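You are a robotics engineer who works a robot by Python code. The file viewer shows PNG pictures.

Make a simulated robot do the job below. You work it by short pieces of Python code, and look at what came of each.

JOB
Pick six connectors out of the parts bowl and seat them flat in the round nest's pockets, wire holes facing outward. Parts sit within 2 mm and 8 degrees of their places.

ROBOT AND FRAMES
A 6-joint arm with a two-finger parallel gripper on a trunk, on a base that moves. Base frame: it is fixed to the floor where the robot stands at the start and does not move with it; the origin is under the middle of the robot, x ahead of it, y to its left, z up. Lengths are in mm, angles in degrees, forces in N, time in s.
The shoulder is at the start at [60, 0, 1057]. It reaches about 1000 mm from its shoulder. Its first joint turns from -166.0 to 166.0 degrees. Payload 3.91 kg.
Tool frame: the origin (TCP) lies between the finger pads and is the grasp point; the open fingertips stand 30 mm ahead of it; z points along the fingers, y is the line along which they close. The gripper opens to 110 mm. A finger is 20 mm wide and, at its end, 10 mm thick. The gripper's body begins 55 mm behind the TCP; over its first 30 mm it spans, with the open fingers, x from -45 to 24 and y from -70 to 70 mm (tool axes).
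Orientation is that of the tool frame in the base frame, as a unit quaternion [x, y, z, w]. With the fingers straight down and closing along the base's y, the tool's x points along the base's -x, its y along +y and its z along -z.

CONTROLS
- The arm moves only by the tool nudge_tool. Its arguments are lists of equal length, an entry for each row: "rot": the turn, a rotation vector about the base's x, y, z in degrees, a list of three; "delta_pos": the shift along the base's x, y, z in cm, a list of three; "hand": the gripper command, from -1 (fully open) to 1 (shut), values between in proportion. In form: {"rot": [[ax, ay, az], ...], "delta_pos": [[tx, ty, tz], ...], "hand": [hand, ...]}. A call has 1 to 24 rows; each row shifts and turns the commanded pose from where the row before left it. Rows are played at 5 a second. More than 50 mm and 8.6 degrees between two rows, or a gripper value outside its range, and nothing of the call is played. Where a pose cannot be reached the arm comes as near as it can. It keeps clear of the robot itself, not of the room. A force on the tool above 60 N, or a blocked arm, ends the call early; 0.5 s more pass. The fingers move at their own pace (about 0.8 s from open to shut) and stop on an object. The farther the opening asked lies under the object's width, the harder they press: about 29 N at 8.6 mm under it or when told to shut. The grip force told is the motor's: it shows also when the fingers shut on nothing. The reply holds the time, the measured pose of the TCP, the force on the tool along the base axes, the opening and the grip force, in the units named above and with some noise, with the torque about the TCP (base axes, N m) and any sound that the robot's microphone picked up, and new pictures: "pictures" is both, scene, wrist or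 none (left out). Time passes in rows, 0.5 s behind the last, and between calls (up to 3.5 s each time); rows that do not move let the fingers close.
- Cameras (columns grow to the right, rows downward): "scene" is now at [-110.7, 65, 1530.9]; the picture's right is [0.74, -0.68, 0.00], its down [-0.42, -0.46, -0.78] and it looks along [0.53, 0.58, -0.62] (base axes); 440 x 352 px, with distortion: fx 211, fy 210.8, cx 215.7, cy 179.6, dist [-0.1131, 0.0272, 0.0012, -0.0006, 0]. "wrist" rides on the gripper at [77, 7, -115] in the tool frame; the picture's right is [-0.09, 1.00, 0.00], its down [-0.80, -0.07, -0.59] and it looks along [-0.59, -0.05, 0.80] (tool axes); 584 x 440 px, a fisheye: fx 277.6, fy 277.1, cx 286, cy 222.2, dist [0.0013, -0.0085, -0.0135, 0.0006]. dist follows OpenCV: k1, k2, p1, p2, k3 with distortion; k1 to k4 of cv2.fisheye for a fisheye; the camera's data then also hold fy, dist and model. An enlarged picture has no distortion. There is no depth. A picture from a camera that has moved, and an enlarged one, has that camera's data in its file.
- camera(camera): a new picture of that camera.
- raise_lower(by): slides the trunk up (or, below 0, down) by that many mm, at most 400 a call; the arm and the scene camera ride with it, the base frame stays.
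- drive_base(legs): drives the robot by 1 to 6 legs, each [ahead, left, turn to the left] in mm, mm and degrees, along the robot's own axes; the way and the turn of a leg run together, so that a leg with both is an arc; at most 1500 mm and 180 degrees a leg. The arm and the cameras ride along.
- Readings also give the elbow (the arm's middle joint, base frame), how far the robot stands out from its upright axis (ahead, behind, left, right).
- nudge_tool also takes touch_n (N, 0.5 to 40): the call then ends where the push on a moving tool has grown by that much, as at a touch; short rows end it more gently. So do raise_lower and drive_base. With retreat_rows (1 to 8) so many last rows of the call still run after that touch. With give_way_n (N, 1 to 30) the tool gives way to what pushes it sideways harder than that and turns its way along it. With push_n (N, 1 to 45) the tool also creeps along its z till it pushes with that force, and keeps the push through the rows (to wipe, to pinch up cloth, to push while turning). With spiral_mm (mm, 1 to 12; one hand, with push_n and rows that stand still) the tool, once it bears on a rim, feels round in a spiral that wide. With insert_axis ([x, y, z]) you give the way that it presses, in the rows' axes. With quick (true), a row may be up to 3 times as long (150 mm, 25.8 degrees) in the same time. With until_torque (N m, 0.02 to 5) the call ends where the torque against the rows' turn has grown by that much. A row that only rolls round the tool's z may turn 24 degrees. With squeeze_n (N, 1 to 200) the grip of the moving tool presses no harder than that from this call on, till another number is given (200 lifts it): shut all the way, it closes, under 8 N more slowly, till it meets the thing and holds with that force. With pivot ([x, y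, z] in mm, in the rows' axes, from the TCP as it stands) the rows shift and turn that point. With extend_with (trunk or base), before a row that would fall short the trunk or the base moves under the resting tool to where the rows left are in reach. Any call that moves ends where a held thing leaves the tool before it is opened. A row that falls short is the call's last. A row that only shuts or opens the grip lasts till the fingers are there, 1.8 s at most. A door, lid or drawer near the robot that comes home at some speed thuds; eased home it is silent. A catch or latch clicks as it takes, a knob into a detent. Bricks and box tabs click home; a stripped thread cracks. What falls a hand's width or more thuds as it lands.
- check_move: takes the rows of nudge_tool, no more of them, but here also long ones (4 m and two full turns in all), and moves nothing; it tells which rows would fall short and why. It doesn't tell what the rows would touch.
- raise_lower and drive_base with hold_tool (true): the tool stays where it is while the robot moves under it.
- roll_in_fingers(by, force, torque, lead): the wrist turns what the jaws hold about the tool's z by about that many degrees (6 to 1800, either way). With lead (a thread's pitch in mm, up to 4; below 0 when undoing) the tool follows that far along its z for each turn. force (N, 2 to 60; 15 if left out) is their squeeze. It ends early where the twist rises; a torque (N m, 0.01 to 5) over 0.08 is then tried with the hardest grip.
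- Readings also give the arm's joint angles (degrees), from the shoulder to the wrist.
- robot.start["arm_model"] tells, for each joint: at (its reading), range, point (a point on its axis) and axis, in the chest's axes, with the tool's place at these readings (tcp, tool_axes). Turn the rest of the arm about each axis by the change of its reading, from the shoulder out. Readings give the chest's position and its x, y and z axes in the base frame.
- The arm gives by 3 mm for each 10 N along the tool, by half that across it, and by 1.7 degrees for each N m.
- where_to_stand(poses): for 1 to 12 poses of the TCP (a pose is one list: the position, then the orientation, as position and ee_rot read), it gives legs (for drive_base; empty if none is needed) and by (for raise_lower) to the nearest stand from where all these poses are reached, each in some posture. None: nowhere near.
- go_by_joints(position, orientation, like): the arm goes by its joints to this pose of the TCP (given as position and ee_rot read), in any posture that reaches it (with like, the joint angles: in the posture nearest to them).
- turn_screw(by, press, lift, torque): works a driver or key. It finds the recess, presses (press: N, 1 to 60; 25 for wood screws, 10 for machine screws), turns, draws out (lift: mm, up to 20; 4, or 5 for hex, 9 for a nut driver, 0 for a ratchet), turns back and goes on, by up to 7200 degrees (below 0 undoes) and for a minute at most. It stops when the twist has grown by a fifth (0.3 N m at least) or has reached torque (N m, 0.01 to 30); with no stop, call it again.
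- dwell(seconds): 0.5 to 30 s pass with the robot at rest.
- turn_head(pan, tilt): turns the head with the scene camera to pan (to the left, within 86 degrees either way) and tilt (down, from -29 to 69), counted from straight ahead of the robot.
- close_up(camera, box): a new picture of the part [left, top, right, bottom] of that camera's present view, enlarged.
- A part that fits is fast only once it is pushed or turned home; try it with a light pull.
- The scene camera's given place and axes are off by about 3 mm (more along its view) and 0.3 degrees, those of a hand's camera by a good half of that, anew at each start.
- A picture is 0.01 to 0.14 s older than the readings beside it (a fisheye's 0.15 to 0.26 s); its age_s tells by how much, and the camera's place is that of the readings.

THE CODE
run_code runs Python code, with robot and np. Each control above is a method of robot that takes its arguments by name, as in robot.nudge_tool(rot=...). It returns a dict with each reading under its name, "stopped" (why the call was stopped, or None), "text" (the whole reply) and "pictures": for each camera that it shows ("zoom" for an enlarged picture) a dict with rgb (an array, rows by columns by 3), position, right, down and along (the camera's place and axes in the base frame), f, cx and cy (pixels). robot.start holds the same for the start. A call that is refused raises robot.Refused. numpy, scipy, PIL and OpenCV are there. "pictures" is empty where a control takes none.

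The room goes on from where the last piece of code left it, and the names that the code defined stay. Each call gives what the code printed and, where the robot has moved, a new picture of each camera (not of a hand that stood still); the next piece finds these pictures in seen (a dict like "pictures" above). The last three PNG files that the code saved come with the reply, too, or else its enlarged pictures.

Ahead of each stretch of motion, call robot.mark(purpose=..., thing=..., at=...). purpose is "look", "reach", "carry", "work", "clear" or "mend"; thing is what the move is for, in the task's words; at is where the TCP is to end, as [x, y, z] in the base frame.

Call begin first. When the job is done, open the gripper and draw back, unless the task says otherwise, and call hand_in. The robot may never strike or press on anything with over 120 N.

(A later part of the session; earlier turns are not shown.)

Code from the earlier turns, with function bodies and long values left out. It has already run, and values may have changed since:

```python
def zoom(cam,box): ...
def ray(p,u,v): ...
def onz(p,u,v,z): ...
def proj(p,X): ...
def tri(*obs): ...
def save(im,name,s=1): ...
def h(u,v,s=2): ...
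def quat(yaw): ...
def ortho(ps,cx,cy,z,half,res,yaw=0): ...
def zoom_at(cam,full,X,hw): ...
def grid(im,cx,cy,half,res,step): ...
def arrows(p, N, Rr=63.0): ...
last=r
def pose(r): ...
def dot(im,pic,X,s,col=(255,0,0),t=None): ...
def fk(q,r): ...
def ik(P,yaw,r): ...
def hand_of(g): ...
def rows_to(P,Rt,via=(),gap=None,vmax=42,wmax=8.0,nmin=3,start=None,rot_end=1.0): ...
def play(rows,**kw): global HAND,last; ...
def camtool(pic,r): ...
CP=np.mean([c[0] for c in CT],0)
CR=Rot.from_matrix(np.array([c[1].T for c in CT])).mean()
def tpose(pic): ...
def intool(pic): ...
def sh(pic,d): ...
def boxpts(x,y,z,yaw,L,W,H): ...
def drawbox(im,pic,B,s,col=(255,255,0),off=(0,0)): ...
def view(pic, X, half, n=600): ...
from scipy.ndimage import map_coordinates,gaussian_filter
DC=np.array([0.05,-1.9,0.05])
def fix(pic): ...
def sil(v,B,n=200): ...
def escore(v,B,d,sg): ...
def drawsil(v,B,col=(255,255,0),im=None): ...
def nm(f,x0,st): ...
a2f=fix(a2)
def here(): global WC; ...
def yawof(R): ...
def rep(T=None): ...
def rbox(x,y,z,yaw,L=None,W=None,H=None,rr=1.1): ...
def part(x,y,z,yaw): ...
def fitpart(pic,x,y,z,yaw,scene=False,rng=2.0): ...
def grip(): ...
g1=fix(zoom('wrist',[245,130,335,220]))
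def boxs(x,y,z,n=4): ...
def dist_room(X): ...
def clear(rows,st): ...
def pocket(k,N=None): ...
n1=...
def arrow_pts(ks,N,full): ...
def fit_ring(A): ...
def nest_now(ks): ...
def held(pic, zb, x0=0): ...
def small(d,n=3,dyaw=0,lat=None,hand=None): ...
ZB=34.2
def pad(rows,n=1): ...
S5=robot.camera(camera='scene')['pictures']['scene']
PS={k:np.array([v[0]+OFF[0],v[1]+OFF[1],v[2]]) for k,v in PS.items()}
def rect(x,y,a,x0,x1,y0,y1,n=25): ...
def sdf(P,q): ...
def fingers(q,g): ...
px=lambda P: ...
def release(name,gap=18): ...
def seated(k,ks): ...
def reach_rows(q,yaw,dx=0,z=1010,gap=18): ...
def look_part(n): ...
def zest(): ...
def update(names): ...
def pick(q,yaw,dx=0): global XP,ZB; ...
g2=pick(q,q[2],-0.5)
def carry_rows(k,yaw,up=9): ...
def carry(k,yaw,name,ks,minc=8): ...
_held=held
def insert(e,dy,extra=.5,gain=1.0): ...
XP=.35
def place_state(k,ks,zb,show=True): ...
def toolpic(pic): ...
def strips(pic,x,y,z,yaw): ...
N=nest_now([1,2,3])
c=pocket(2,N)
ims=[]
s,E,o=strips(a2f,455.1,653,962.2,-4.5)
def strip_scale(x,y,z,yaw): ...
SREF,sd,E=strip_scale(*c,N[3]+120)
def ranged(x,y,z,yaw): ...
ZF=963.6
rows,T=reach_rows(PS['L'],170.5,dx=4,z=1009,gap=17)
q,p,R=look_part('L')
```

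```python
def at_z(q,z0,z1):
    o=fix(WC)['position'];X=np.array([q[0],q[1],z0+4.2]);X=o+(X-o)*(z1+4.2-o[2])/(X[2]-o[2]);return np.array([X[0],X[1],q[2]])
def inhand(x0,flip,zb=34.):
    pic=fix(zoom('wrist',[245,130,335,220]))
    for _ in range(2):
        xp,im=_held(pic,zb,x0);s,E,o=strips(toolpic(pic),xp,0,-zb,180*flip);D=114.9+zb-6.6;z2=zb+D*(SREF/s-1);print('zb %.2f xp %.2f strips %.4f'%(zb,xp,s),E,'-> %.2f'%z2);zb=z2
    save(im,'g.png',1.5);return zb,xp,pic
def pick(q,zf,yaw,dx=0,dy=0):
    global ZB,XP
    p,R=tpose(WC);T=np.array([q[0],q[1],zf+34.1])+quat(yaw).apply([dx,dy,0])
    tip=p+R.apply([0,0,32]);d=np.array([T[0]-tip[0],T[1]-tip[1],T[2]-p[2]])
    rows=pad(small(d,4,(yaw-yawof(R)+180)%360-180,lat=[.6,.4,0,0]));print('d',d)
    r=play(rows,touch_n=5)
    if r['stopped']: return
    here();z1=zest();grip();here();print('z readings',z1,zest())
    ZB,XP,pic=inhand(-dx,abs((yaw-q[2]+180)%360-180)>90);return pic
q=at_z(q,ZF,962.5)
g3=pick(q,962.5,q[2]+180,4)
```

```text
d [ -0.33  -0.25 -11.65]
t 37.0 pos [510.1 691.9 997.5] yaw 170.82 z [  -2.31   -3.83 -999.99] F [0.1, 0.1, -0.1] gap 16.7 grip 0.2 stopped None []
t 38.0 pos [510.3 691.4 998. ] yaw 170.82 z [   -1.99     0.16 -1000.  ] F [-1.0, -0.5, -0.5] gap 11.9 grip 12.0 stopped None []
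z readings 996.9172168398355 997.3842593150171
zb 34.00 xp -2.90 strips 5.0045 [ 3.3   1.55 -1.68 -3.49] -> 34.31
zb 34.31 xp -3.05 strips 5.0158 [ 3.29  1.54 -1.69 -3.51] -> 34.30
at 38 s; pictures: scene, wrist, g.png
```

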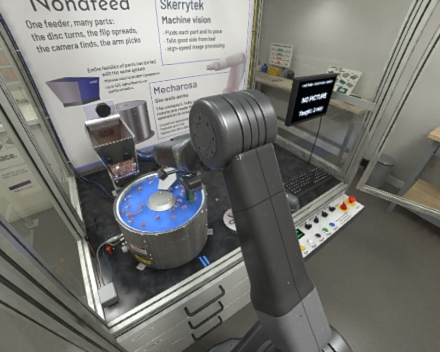

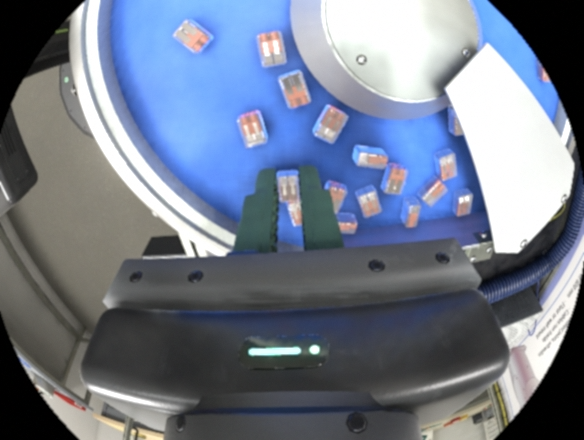

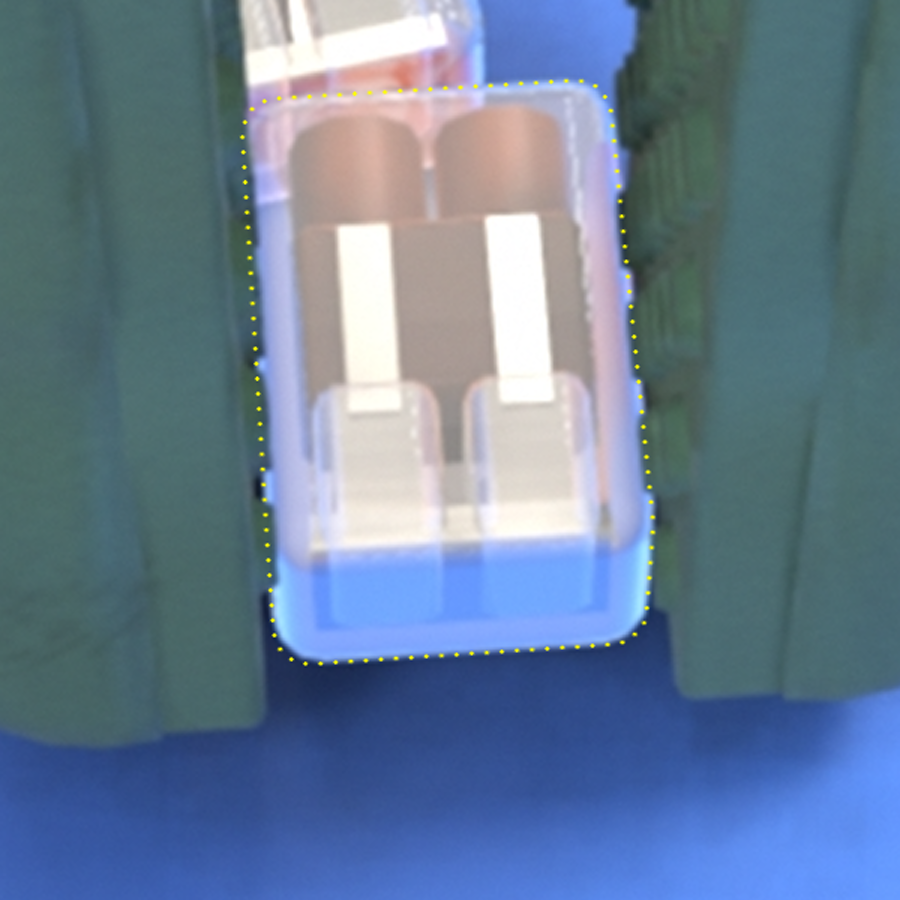

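```python
XP=-3.0;ZF=963.1
N,p,R,e,dy=carry(5,110.6,'third connector',[0,1,3,4])
```

```text
16 rows {'fingers': 22, 'part': 31, 'body': 54, 'cam': 74, 'forearm': 80} every row is in reach
t 41.7 pos [723.2 573.7 826.9] yaw 110.78 z [    0.51    -2.78 -1000.  ] F [-0.1, 0.8, 0.0] gap 11.9 grip 11.4 stopped None []
{0: np.float64(83.9), 1: np.float64(83.9), 3: np.float64(82.7), 4: np.float64(84.1)}
nest [710.48 606.17 783.57] yaw -9.44 res 0.03 [0, 1, 3, 4]
tcp [723.23 572.1  826.95] xp -3.00 part-pocket [-0.16  0.45  9.09] in tool [0.48 0.01] dyaw 0.25 tilt [ 2.17 -3.49]
at 42 s; pictures: scene, wrist, held.png
```

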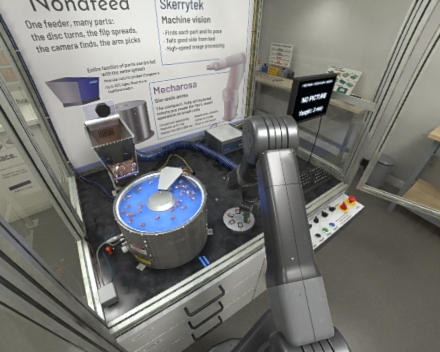

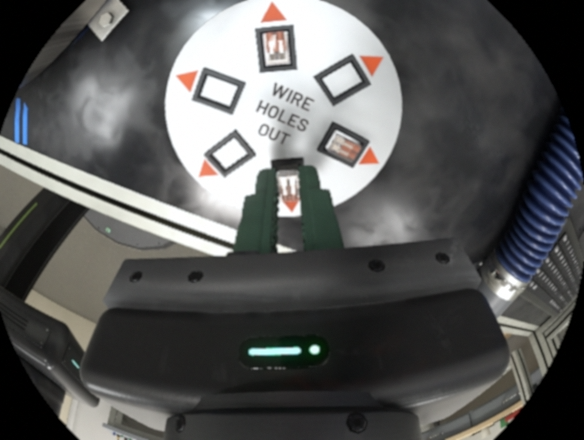

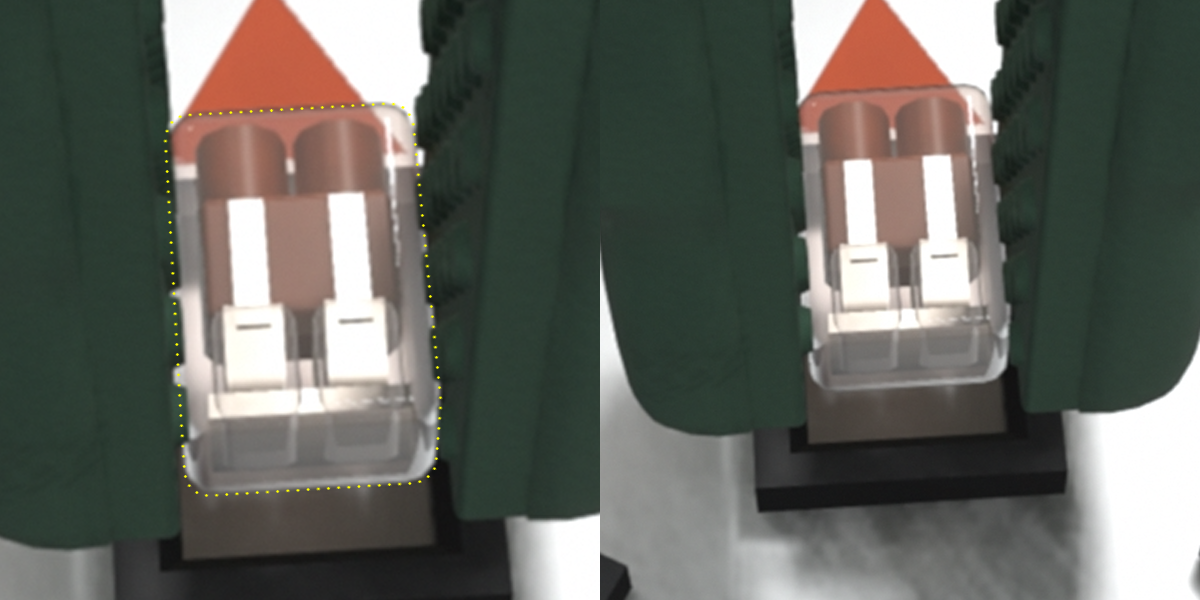

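```python
insert(e,dy,gain=.9,extra=.4)
N,p,R,e,dy=place_state(5,[0,1,3,4],ZB)
```

```text
t 43.5 pos [724.6 571.7 817.8] yaw 110.20 z [  -1.79   -6.07 -999.98] F [0.0, 0.1, 0.5] gap 11.9 grip 12.0 stopped stopped in row 6: the force on the tool changed by as much as was asked; the commanded pose now lies on the row's line, as far along as the tool got []
{0: np.float64(84.0), 1: np.float64(84.1), 3: np.float64(83.5), 4: np.float64(84.4)}
nest [710.38 607.17 783.81] yaw -9.39 res 0.05 [0, 1, 3, 4]
tcp [723.74 572.9  818.17] xp -3.00 part-pocket [0.33 0.25 0.06] in tool [0.12 0.39] dyaw -0.22 tilt [ 0.02 -3.07]
at 44 s; pictures: scene, wrist, held.png
```

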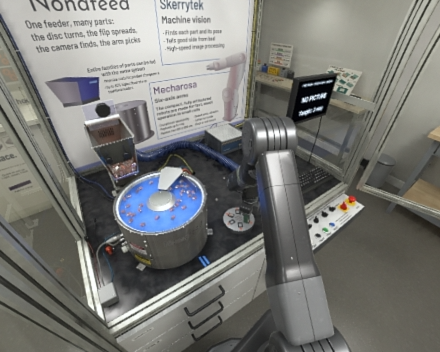

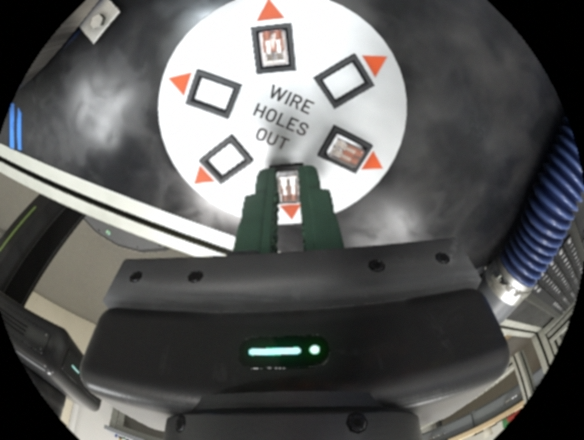

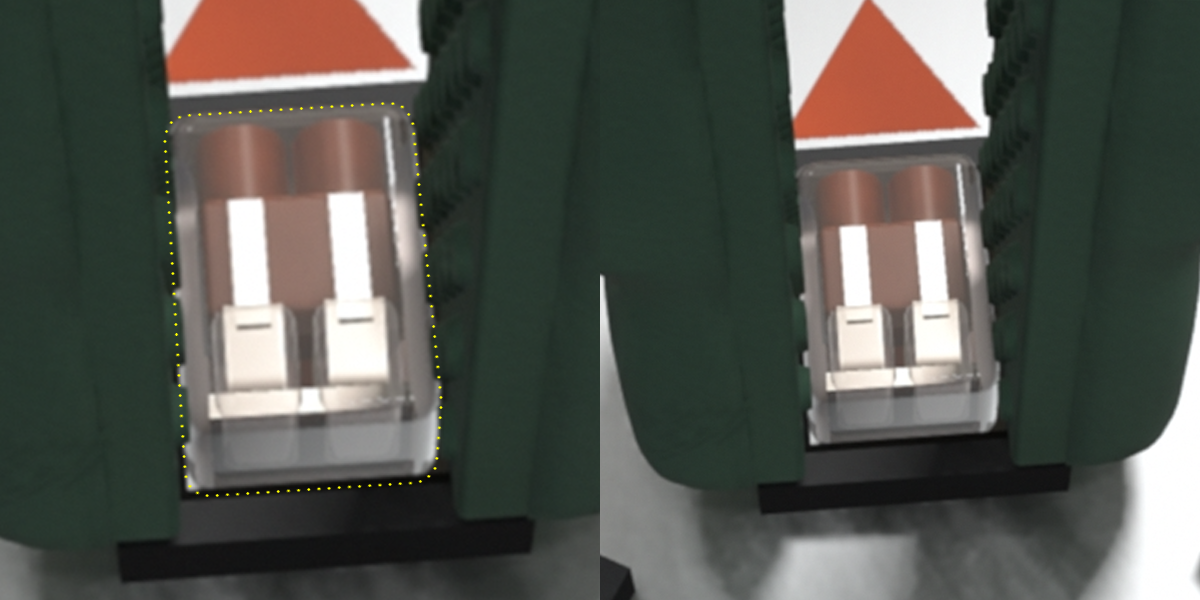

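```python
release('third connector',18);seated(5,[0,1,3,4]);PS.pop('L')
PS['K']=np.array([474.4,680.2,180.5])
rows,T=reach_rows(PS['K'],180.5,z=1009,gap=18)
assert min(clear(rows,here()).values())>=8
robot.mark(purpose='reach',thing='fourth connector',at=[T[0],T[1],997.2])
play(rows);rep(T)
q,p,R=look_part('K');zf=ranged(q[0],q[1],ZF,q[2])
```

```text
t 44.7 pos [724.6 571.8 817.9] yaw 110.20 z [  -2.94   -7.71 -999.97] F [0.3, -0.1, 0.8] gap 17.8 grip 0.0 stopped None []
{0: np.float64(83.9), 1: np.float64(84.2), 3: np.float64(83.2), 4: np.float64(84.5)}
nest [710.4  607.27 783.8 ] yaw -9.40 res 0.05 [0, 1, 3, 4]
16 rows 5.8 [[-0.    0.    4.8 ]
 [-0.01  0.   19.19]
 [-0.1   0.04 43.18]] {'fingers': 31, 'part': 46, 'body': 62, 'cam': 76, 'forearm': 79} every row is in reach
t 48.8 pos [ 474.3  678.6 1007.9] yaw 180.11 z [   2.     -4.   -999.99] F [0.5, -0.2, -0.6] gap 17.8 grip 0.1 stopped None []
cam-derived [ 474.12  679.74 1008.62] yaw 180.11 z [ 3.57 -0.4 ] ('err', array([-0.28, -0.46, -0.38]))
K [474.69 681.2  180.48] tcp [ 474.12  679.74 1008.62] yaw 180.11
strips 4.9853 +- 0.0005 [ 3.36  1.64 -1.63 -3.35] -> z 962.17
at 49 s; pictures: scene, wrist, seat.png, look.png
```

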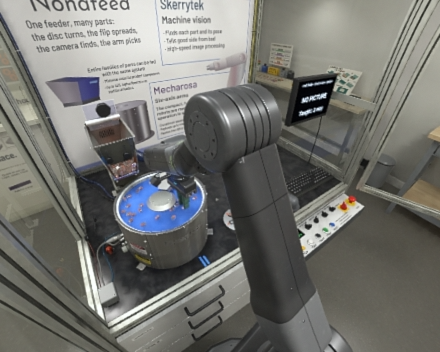

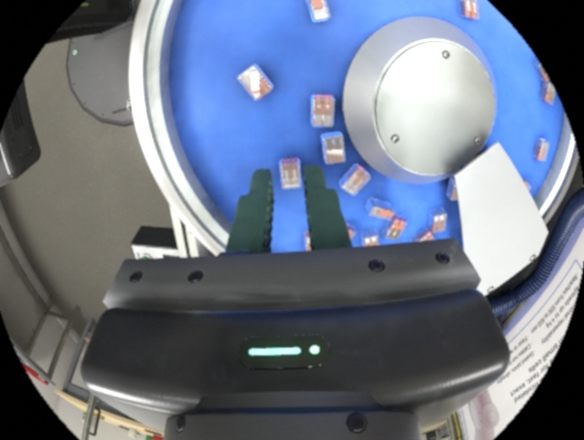

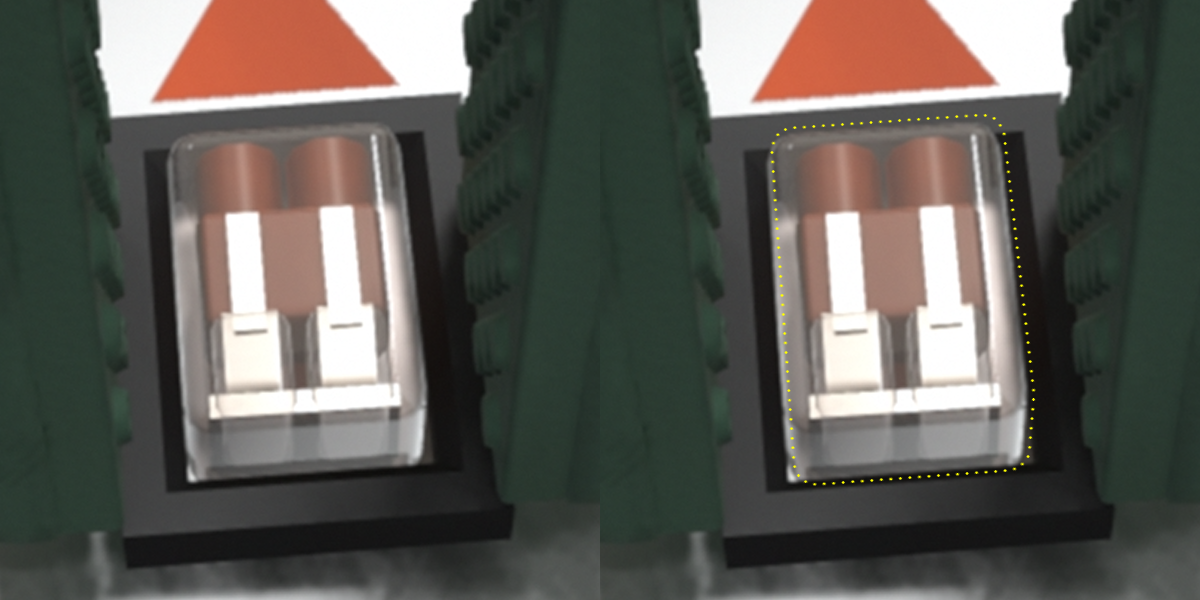

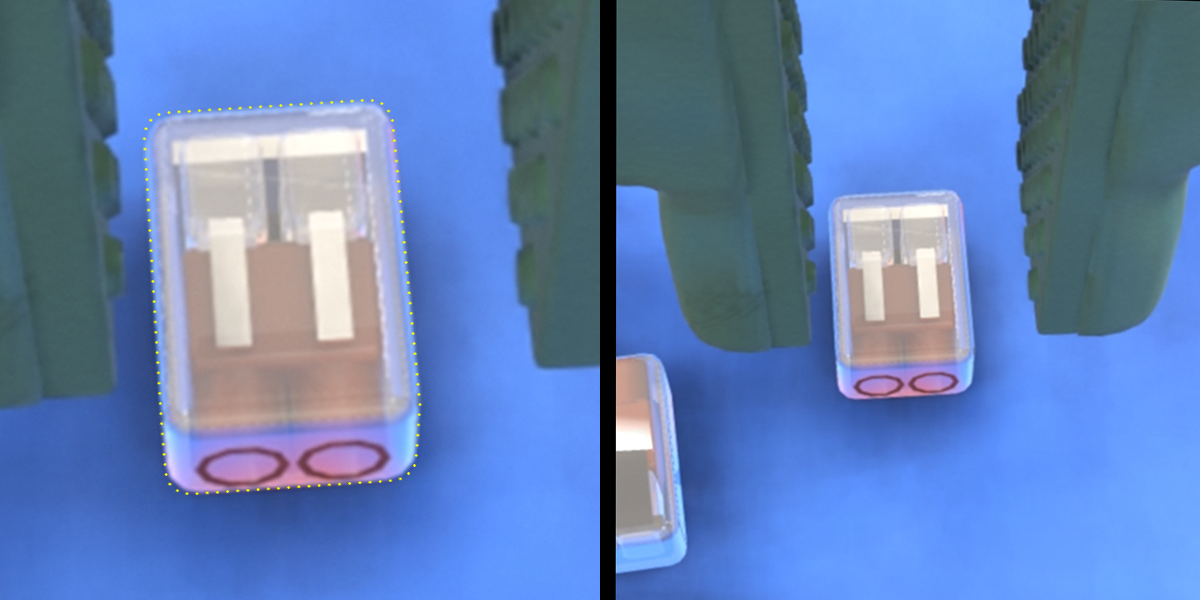

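```python
q=at_z(q,ZF,962.5)
g4=pick(q,962.5,q[2],0)
```

```text
d [  0.76   1.46 -12.02]
t 50.0 pos [475.3 680.6 997.1] yaw 180.69 z [    2.01    -1.99 -1000.  ] F [-0.1, -0.3, 0.0] gap 17.8 grip 0.1 stopped None []
t 51.0 pos [475.2 680.4 996.1] yaw 180.57 z [  -3.99   -2.02 -999.99] F [0.1, -0.3, 0.7] gap 11.8 grip 11.8 stopped None []
z readings 997.0358981734173 996.4146129050781
zb 34.00 xp 1.05 strips 5.0408 [ 3.51  1.78 -1.52 -3.27] -> 33.28
zb 33.28 xp 1.40 strips 5.0151 [ 3.47  1.74 -1.54 -3.28] -> 33.29
at 51 s; pictures: scene, wrist, g.png
```

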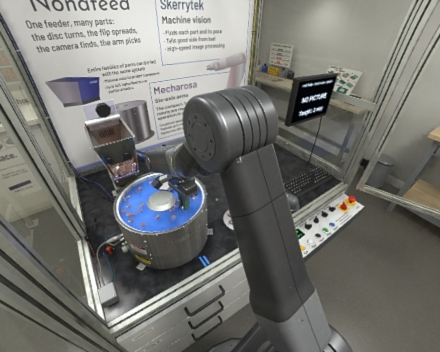

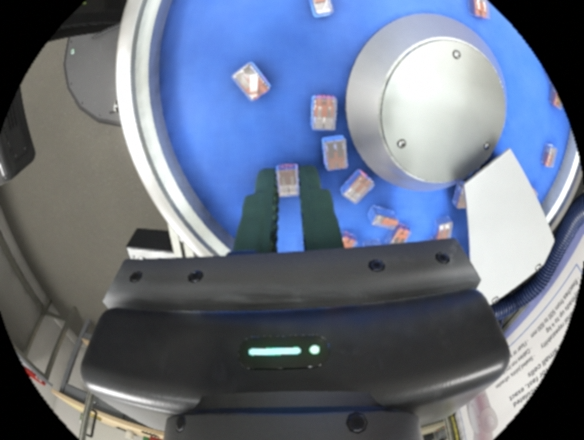

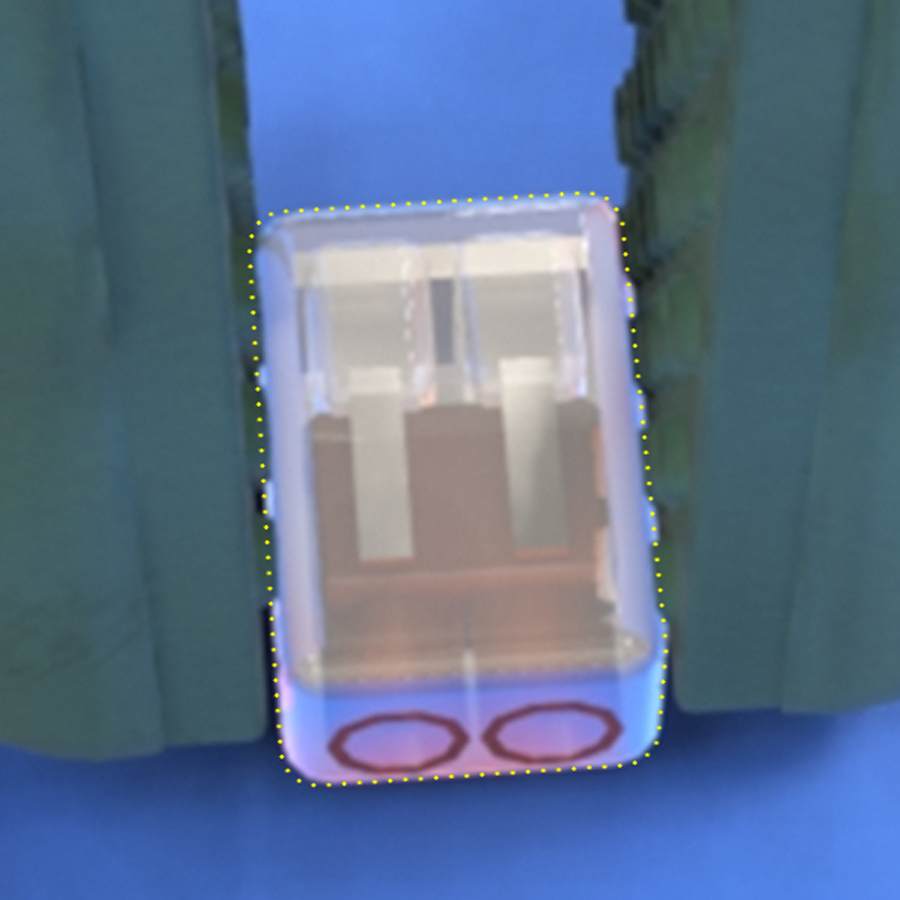

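```python
ZB=33.4;XP=1.38;PS.pop('K');NEST=np.array([710.4,606.5,783.9,-9.42])
N,p,R,e,dy=carry(4,230.6,'fourth connector',[3,4,5])
```

```text
15 rows {'fingers': 30, 'part': 43, 'body': 52, 'cam': 111, 'forearm': 47} every row is in reach
t 55.2 pos [685.8 577.2 827.6] yaw 230.57 z [   -2.66     0.95 -1000.  ] F [0.5, 0.1, 0.1] gap 11.7 grip 11.3 stopped None []
{3: np.float64(83.5), 4: np.float64(85.0), 5: np.float64(85.4)}
nest [712.12 606.2  784.51] yaw -9.33 res 0.12 [3, 4, 5]
tcp [686.2  576.86 827.56] xp 1.38 part-pocket [-1.5   0.53  9.65] in tool [0.54 1.49] dyaw 0.08 tilt [-1.59  0.21]
at 55 s; pictures: scene, wrist, held.png
```

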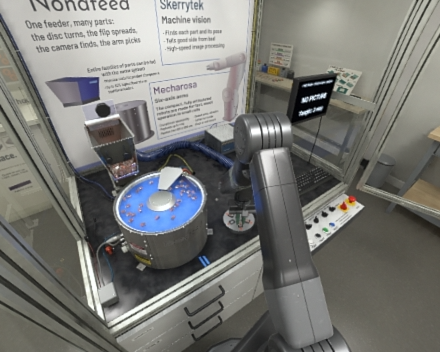

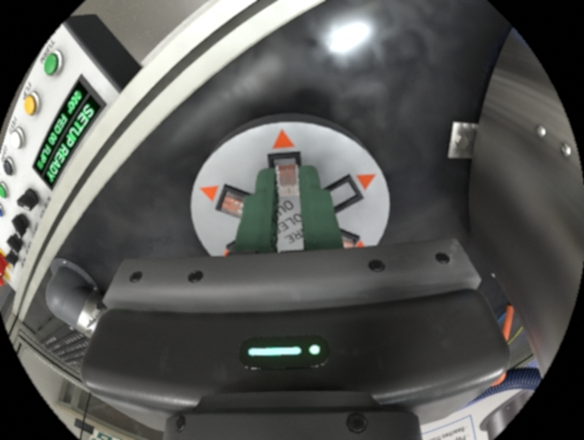

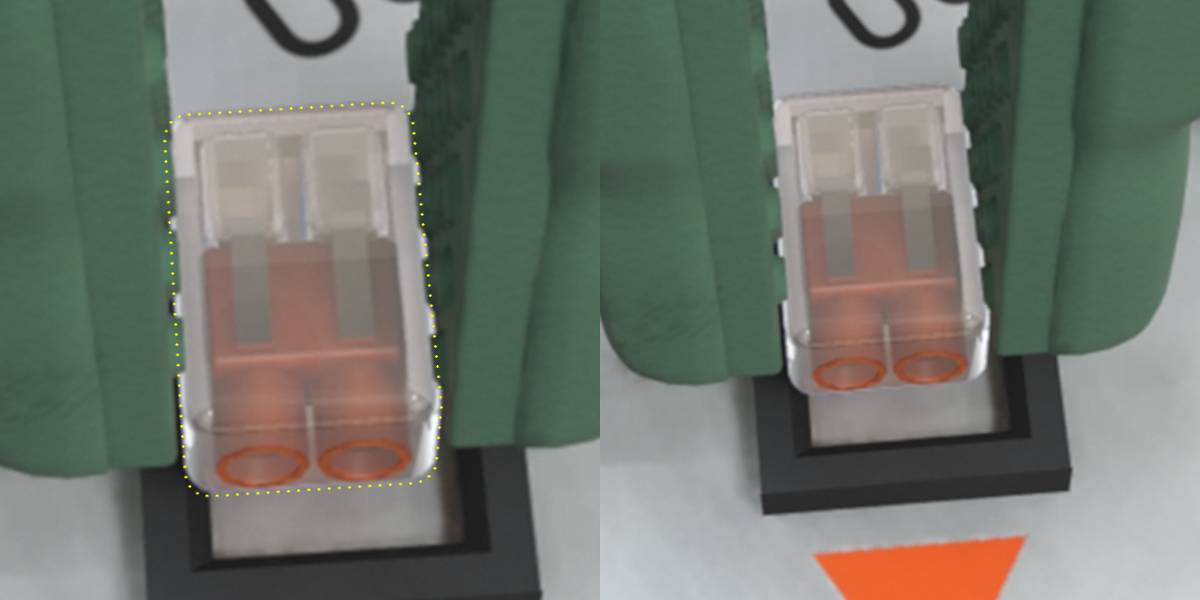

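```python
insert(e,dy,gain=.9,extra=0)
N,p,R,e,dy=place_state(4,[3,4,5],ZB)
```

```text
t 56.6 pos [687.3 577.1 818. ] yaw 230.57 z [   -2.66     0.95 -1000.  ] F [0.8, 1.1, -0.4] gap 11.7 grip 12.2 stopped None []
{3: np.float64(82.8), 4: np.float64(84.2), 5: np.float64(84.2)}
nest [711.82 606.19 783.65] yaw -9.48 res 0.09 [3, 4, 5]
tcp [686.91 576.39 818.19] xp 1.38 part-pocket [-0.47  0.02  1.14] in tool [0.28 0.38] dyaw 0.12 tilt [-3.32  0.54]
at 57 s; pictures: scene, wrist, held.png
```

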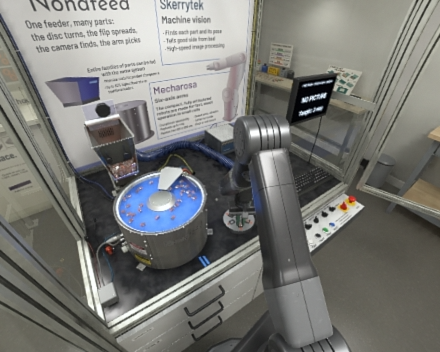

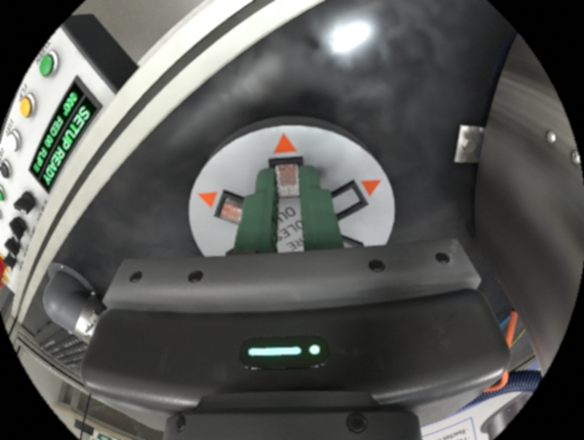

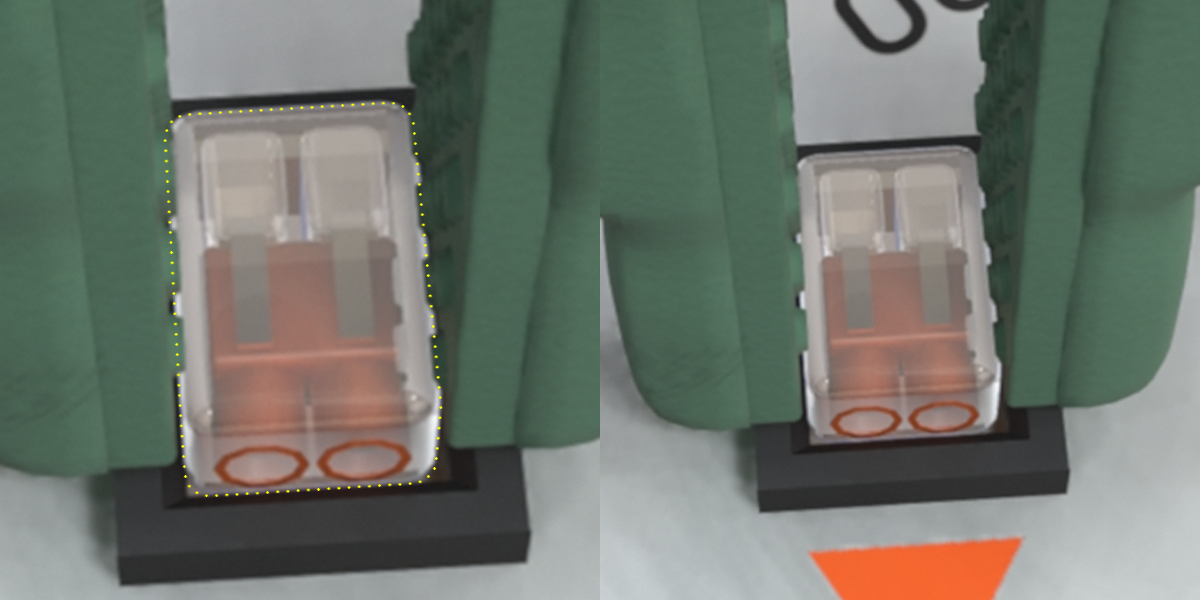

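```python
release('fourth connector',18);seated(4,[3,4,5])
rows,T=reach_rows(PS['H'],206,dx=-3,z=1010,gap=18)
print(T,ik(T,206,last)[0])
# wall: look at the inner face beside this part
wz=zoom_at('scene',S5,[275,760,975],12);v=view(wz,[278,760,975],40,900);im=v['rgb'].copy()
for r_,z,col in((160,963,(255,0,0)),(160,978,(0,255,0)),(165,987,(255,255,0))):
    for a in np.radians(np.arange(150,215,2)): dot(im,v,[431.3-2.8+r_*np.cos(a),771.8-.5+r_*np.sin(a),z],1,col)
save(im,'wall.png')
```

```text
t 57.2 pos [687.1 577.3 818.2] yaw 230.57 z [  -3.62   -1.71 -999.99] F [-0.2, -0.4, 0.3] gap 17.8 grip 0.0 stopped None []
{3: np.float64(83.4), 4: np.float64(84.7), 5: np.float64(84.8)}
nest [711.69 606.3  784.18] yaw -9.48 res 0.09 [3, 4, 5]
20 rows 1.5 [[-0.    0.    3.89]
 [-0.01  0.   15.56]
 [-0.08  0.04 35.  ]] {'fingers': 4, 'part': 11, 'body': 26, 'cam': 119, 'forearm': 46} every row is in reach
[ 296.9   755.32 1010.  ] [-101.69   48.98    0.     59.44   -0.     71.53   75.65]
at 57 s; pictures: scene, wrist, seat.png, wall.png
```

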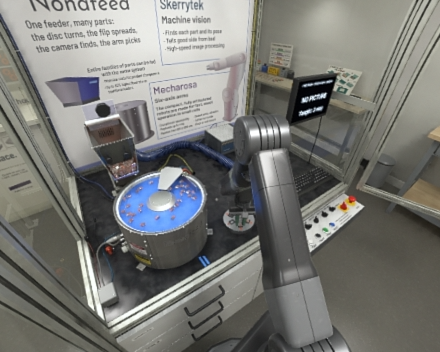

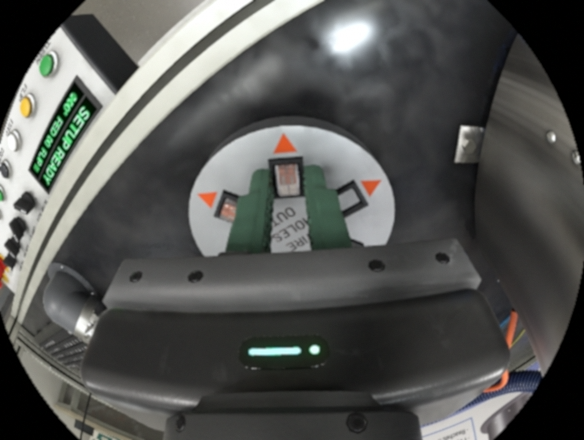

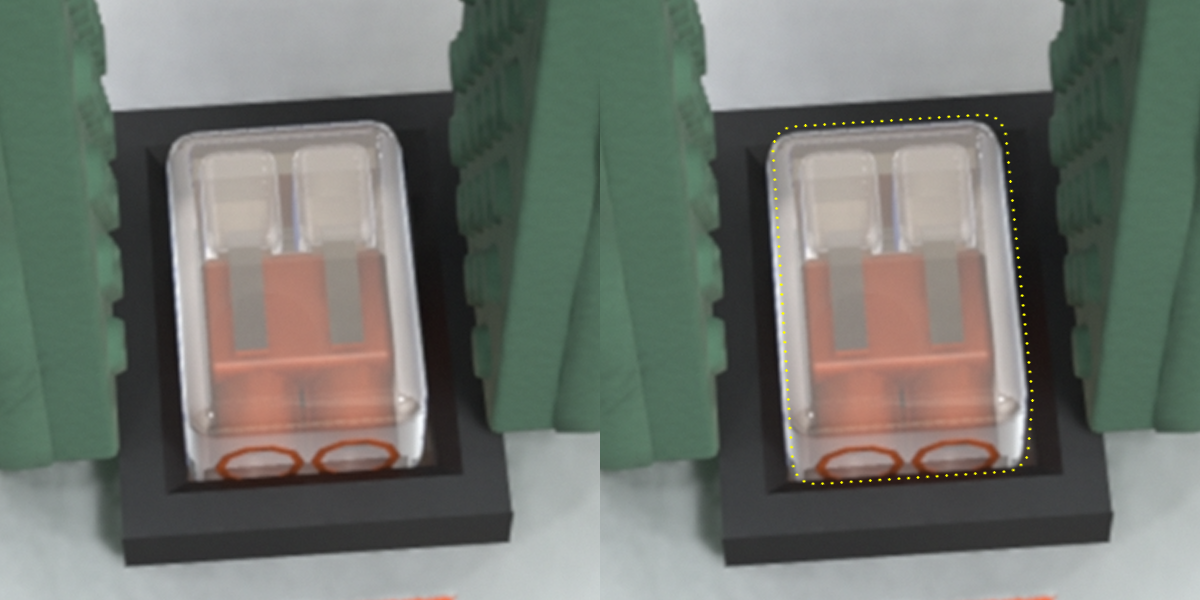

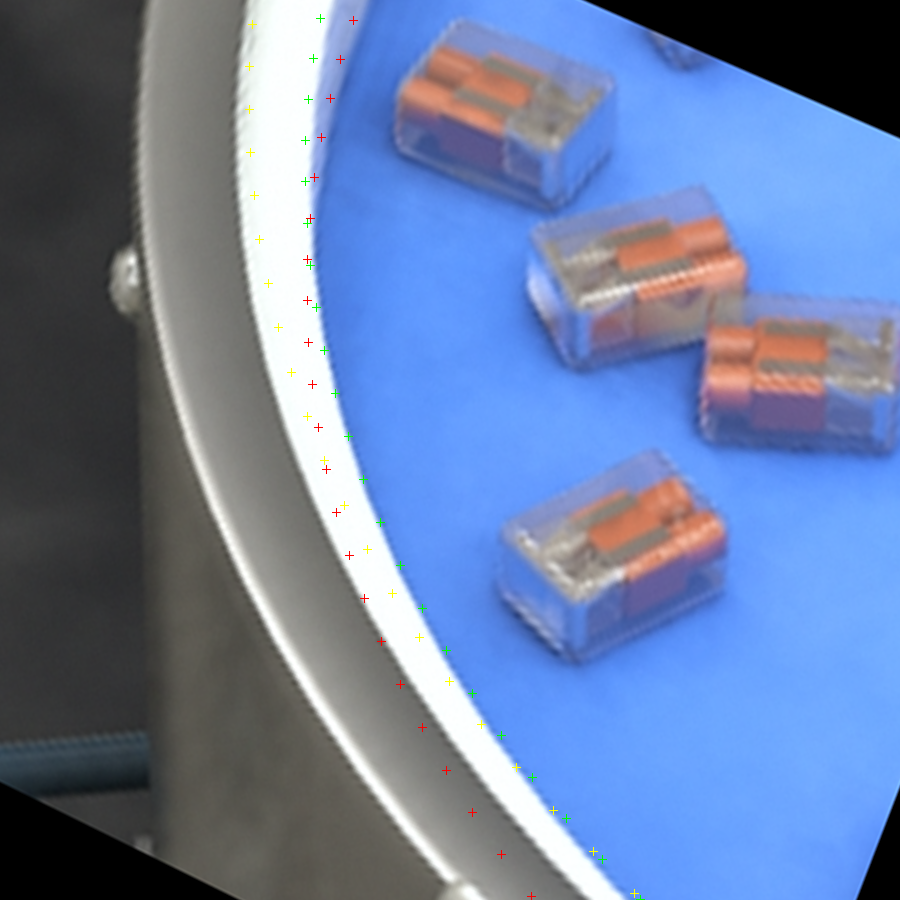

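```python
robot.mark(purpose='reach',thing='fifth connector',at=[T[0],T[1],997.2])
play(rows);rep(T)
q,p,R=look_part('H');zf=ranged(q[0],q[1],ZF,q[2]);update(['C','I2'])
```

```text
t 62.3 pos [ 296.5  755.4 1009.2] yaw 206.02 z [   4.8    -3.   -999.98] F [0.4, -0.6, 0.0] gap 17.8 grip 0.0 stopped None []
cam-derived [ 297.62  755.05 1009.37] yaw 206.02 z [4.3  0.45] ('err', array([ 0.73, -0.26, -0.63]))
H [295.79 754.4   25.59] tcp [ 297.62  755.05 1009.37] yaw 206.02
strips 4.9979 +- 0.0079 [ 3.31  1.58 -1.67 -3.43] -> z 962.56
C [321.15 710.72 160.86] [ 1.55  1.62 -4.14]
I2 [304.34 789.24  10.75] [ 1.54  0.34 -0.25]
at 62 s; pictures: scene, wrist, look.png, nb.png
```

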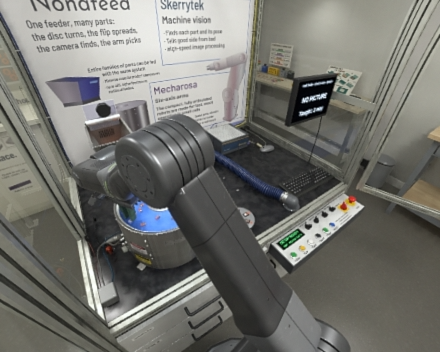

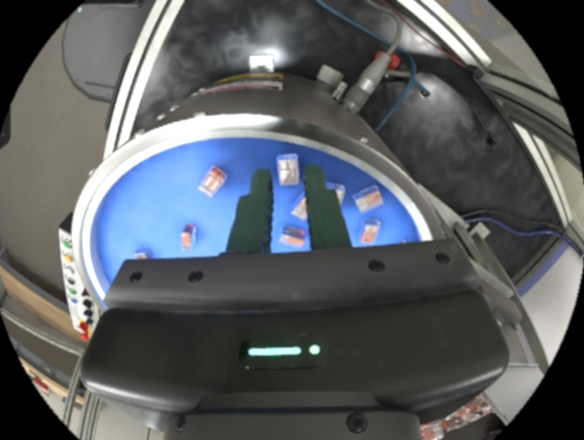

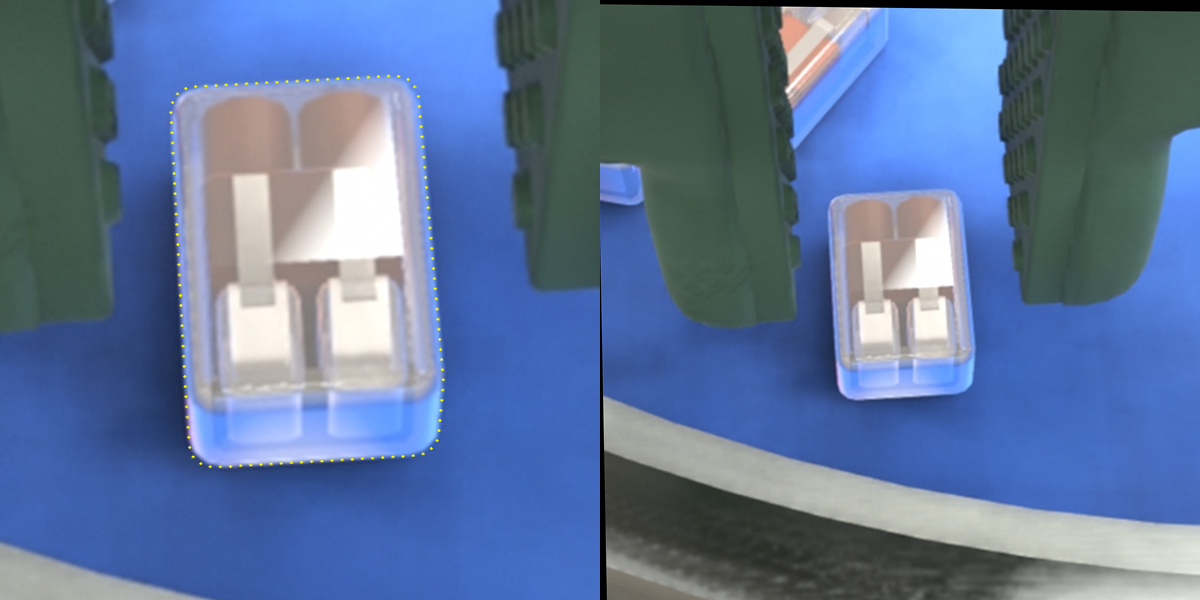

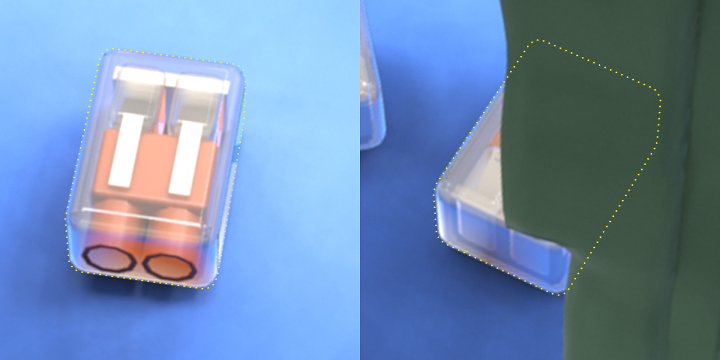

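```python
PS['C']=np.array([320.6,710.4,161.5]);ranged(321.15,710.72,ZF,161)
q=at_z(q,ZF,962.9)
g5=pick(q,962.9,q[2]+180,-1.5)
```

```text
strips 5.0080 +- 0.0015 [ 3.3   1.54 -1.71 -3.46] -> z 962.87
d [ -0.53   0.02 -12.37]
t 63.4 pos [297.9 755.3 996. ] yaw 205.54 z [   4.79   -3.02 -999.98] F [-0.5, 0.2, -0.2] gap 17.8 grip 0.1 stopped None []
t 64.5 pos [297.3 757.4 996.5] yaw 205.54 z [   4.34   -1.07 -999.99] F [-1.2, 0.1, 0.0] gap 11.6 grip 11.1 stopped None []
z readings 995.6912889697205 996.363864904888
zb 34.00 xp 1.90 strips 5.0564 [ 3.35  1.59 -1.71 -3.47] -> 32.85
zb 32.85 xp 2.45 strips 5.0152 [ 3.37  1.62 -1.65 -3.39] -> 32.86
at 65 s; pictures: scene, wrist, g.png
```

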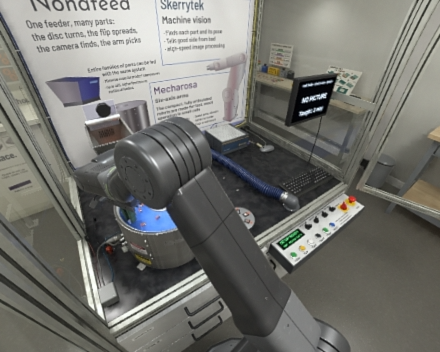

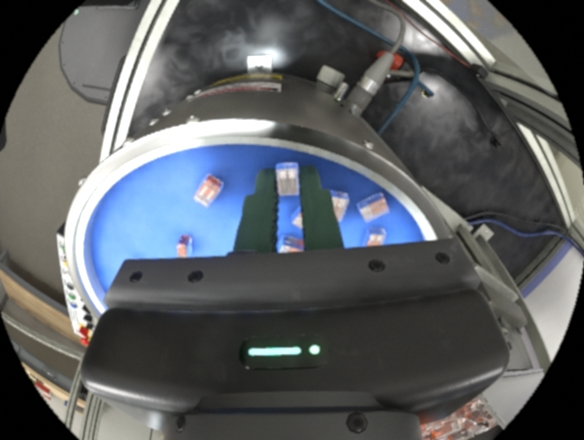

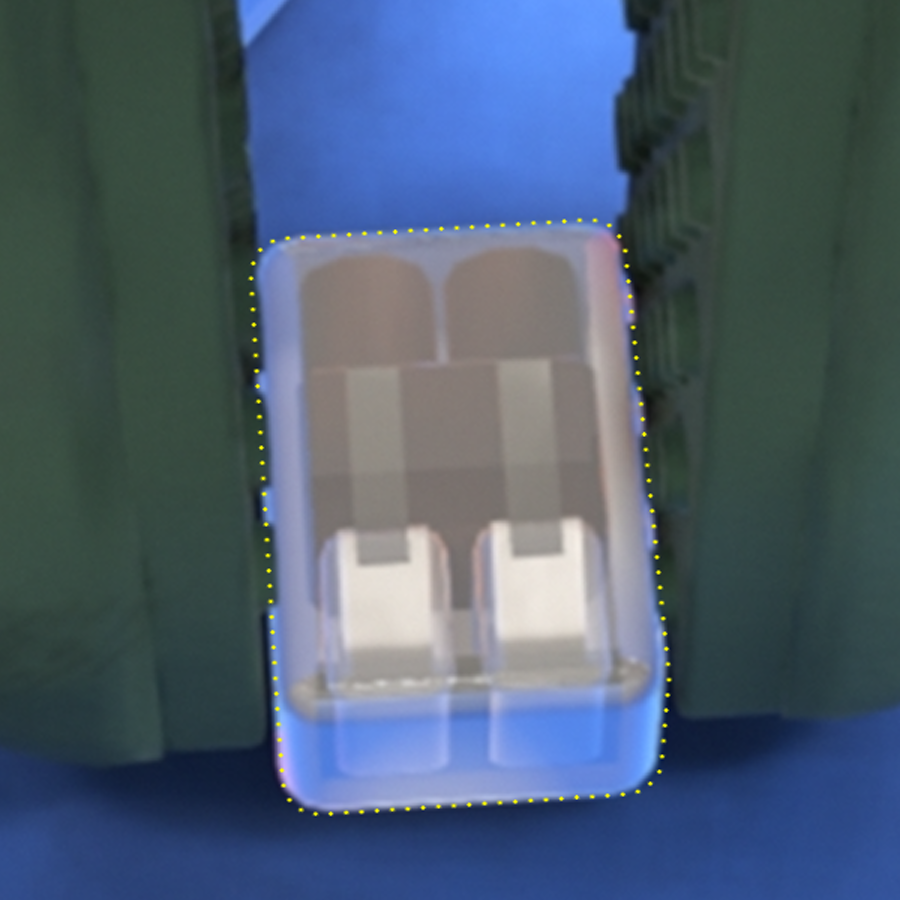

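```python
ZB=32.95;XP=2.45
N,p,R,e,dy=carry(1,230.6,'fifth connector',[0,2,3,5],minc=3)
```

```text
21 rows {'fingers': 5, 'part': 12, 'body': 24, 'cam': 109, 'forearm': 59} every row is in reach
t 69.6 pos [736.5 637.8 824.9] yaw 230.57 z [  -1.91   -5.33 -999.98] F [-0.2, 0.5, 0.2] gap 11.6 grip 11.5 stopped None []
{0: np.float64(85.9), 2: np.float64(85.1), 3: np.float64(84.7), 5: np.float64(86.4)}
nest [709.88 605.74 785.14] yaw -9.46 res 0.08 [0, 2, 3, 5]
tcp [736.82 636.88 827.19] xp 2.45 part-pocket [-0.09 -1.74  9.11] in tool [ 1.4  -1.04] dyaw -0.08 tilt [-1.22 -3.3 ]
at 70 s; pictures: scene, wrist, held.png
```

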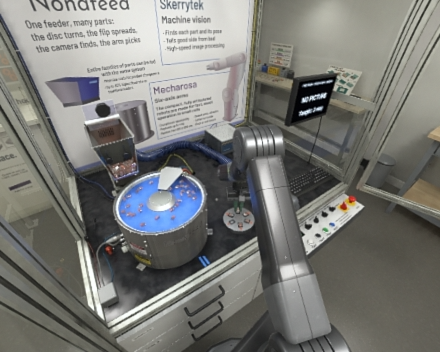

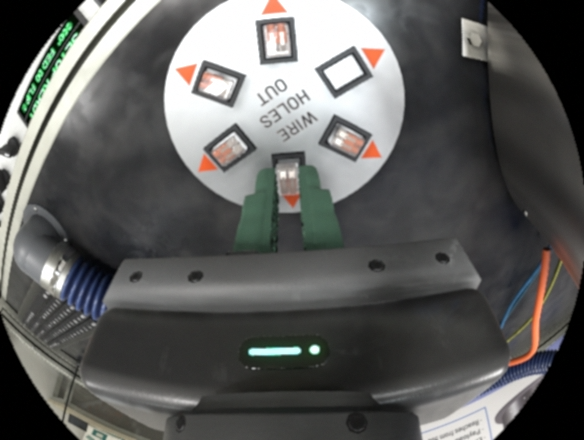

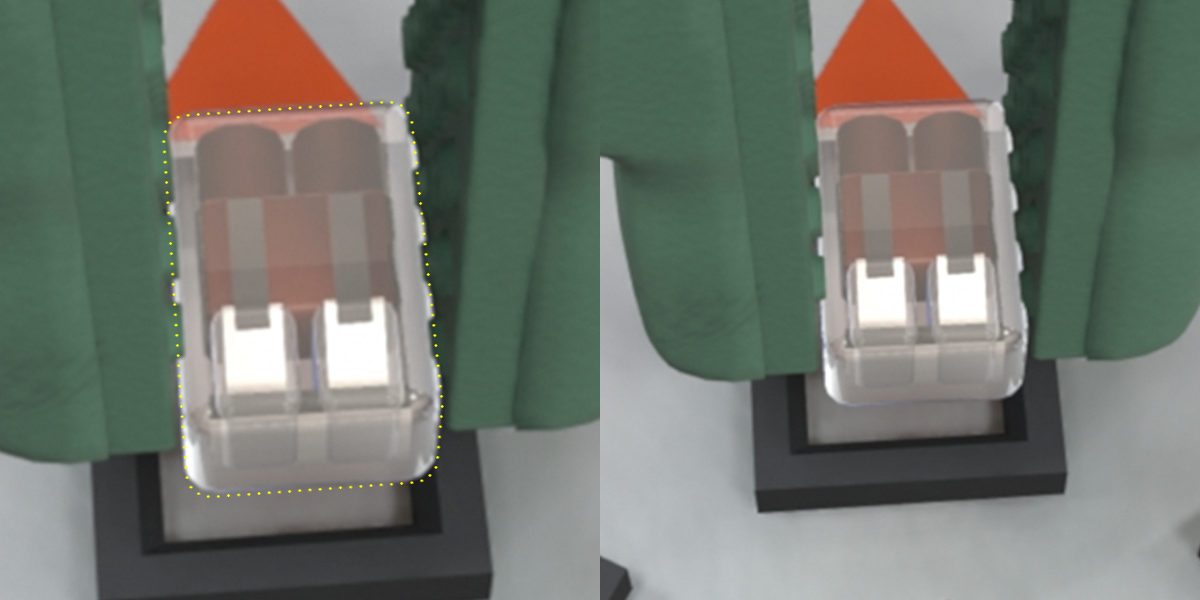

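```python
insert(e,dy,gain=.9,extra=-.4)
N,p,R,e,dy=place_state(1,[0,2,3,5],ZB)
```

```text
t 71.3 pos [738.6 639.7 820.4] yaw 230.41 z [  -0.11   -4.47 -999.99] F [1.3, -1.0, 0.9] gap 11.6 grip 11.2 stopped stopped in row 6: the force on the tool changed by as much as was asked; the commanded pose now lies on the row's line, as far along as the tool got []
{0: np.float64(84.1), 2: np.float64(83.4), 3: np.float64(83.2), 5: np.float64(84.4)}
nest [711.17 605.23 783.54] yaw -9.52 res 0.1 [0, 2, 3, 5]
tcp [736.99 638.17 819.57] xp 2.45 part-pocket [-1.23  0.07  3.09] in tool [0.73 1.  ] dyaw -0.08 tilt [-1.12 -3.77]
at 71 s; pictures: scene, wrist, held.png
```

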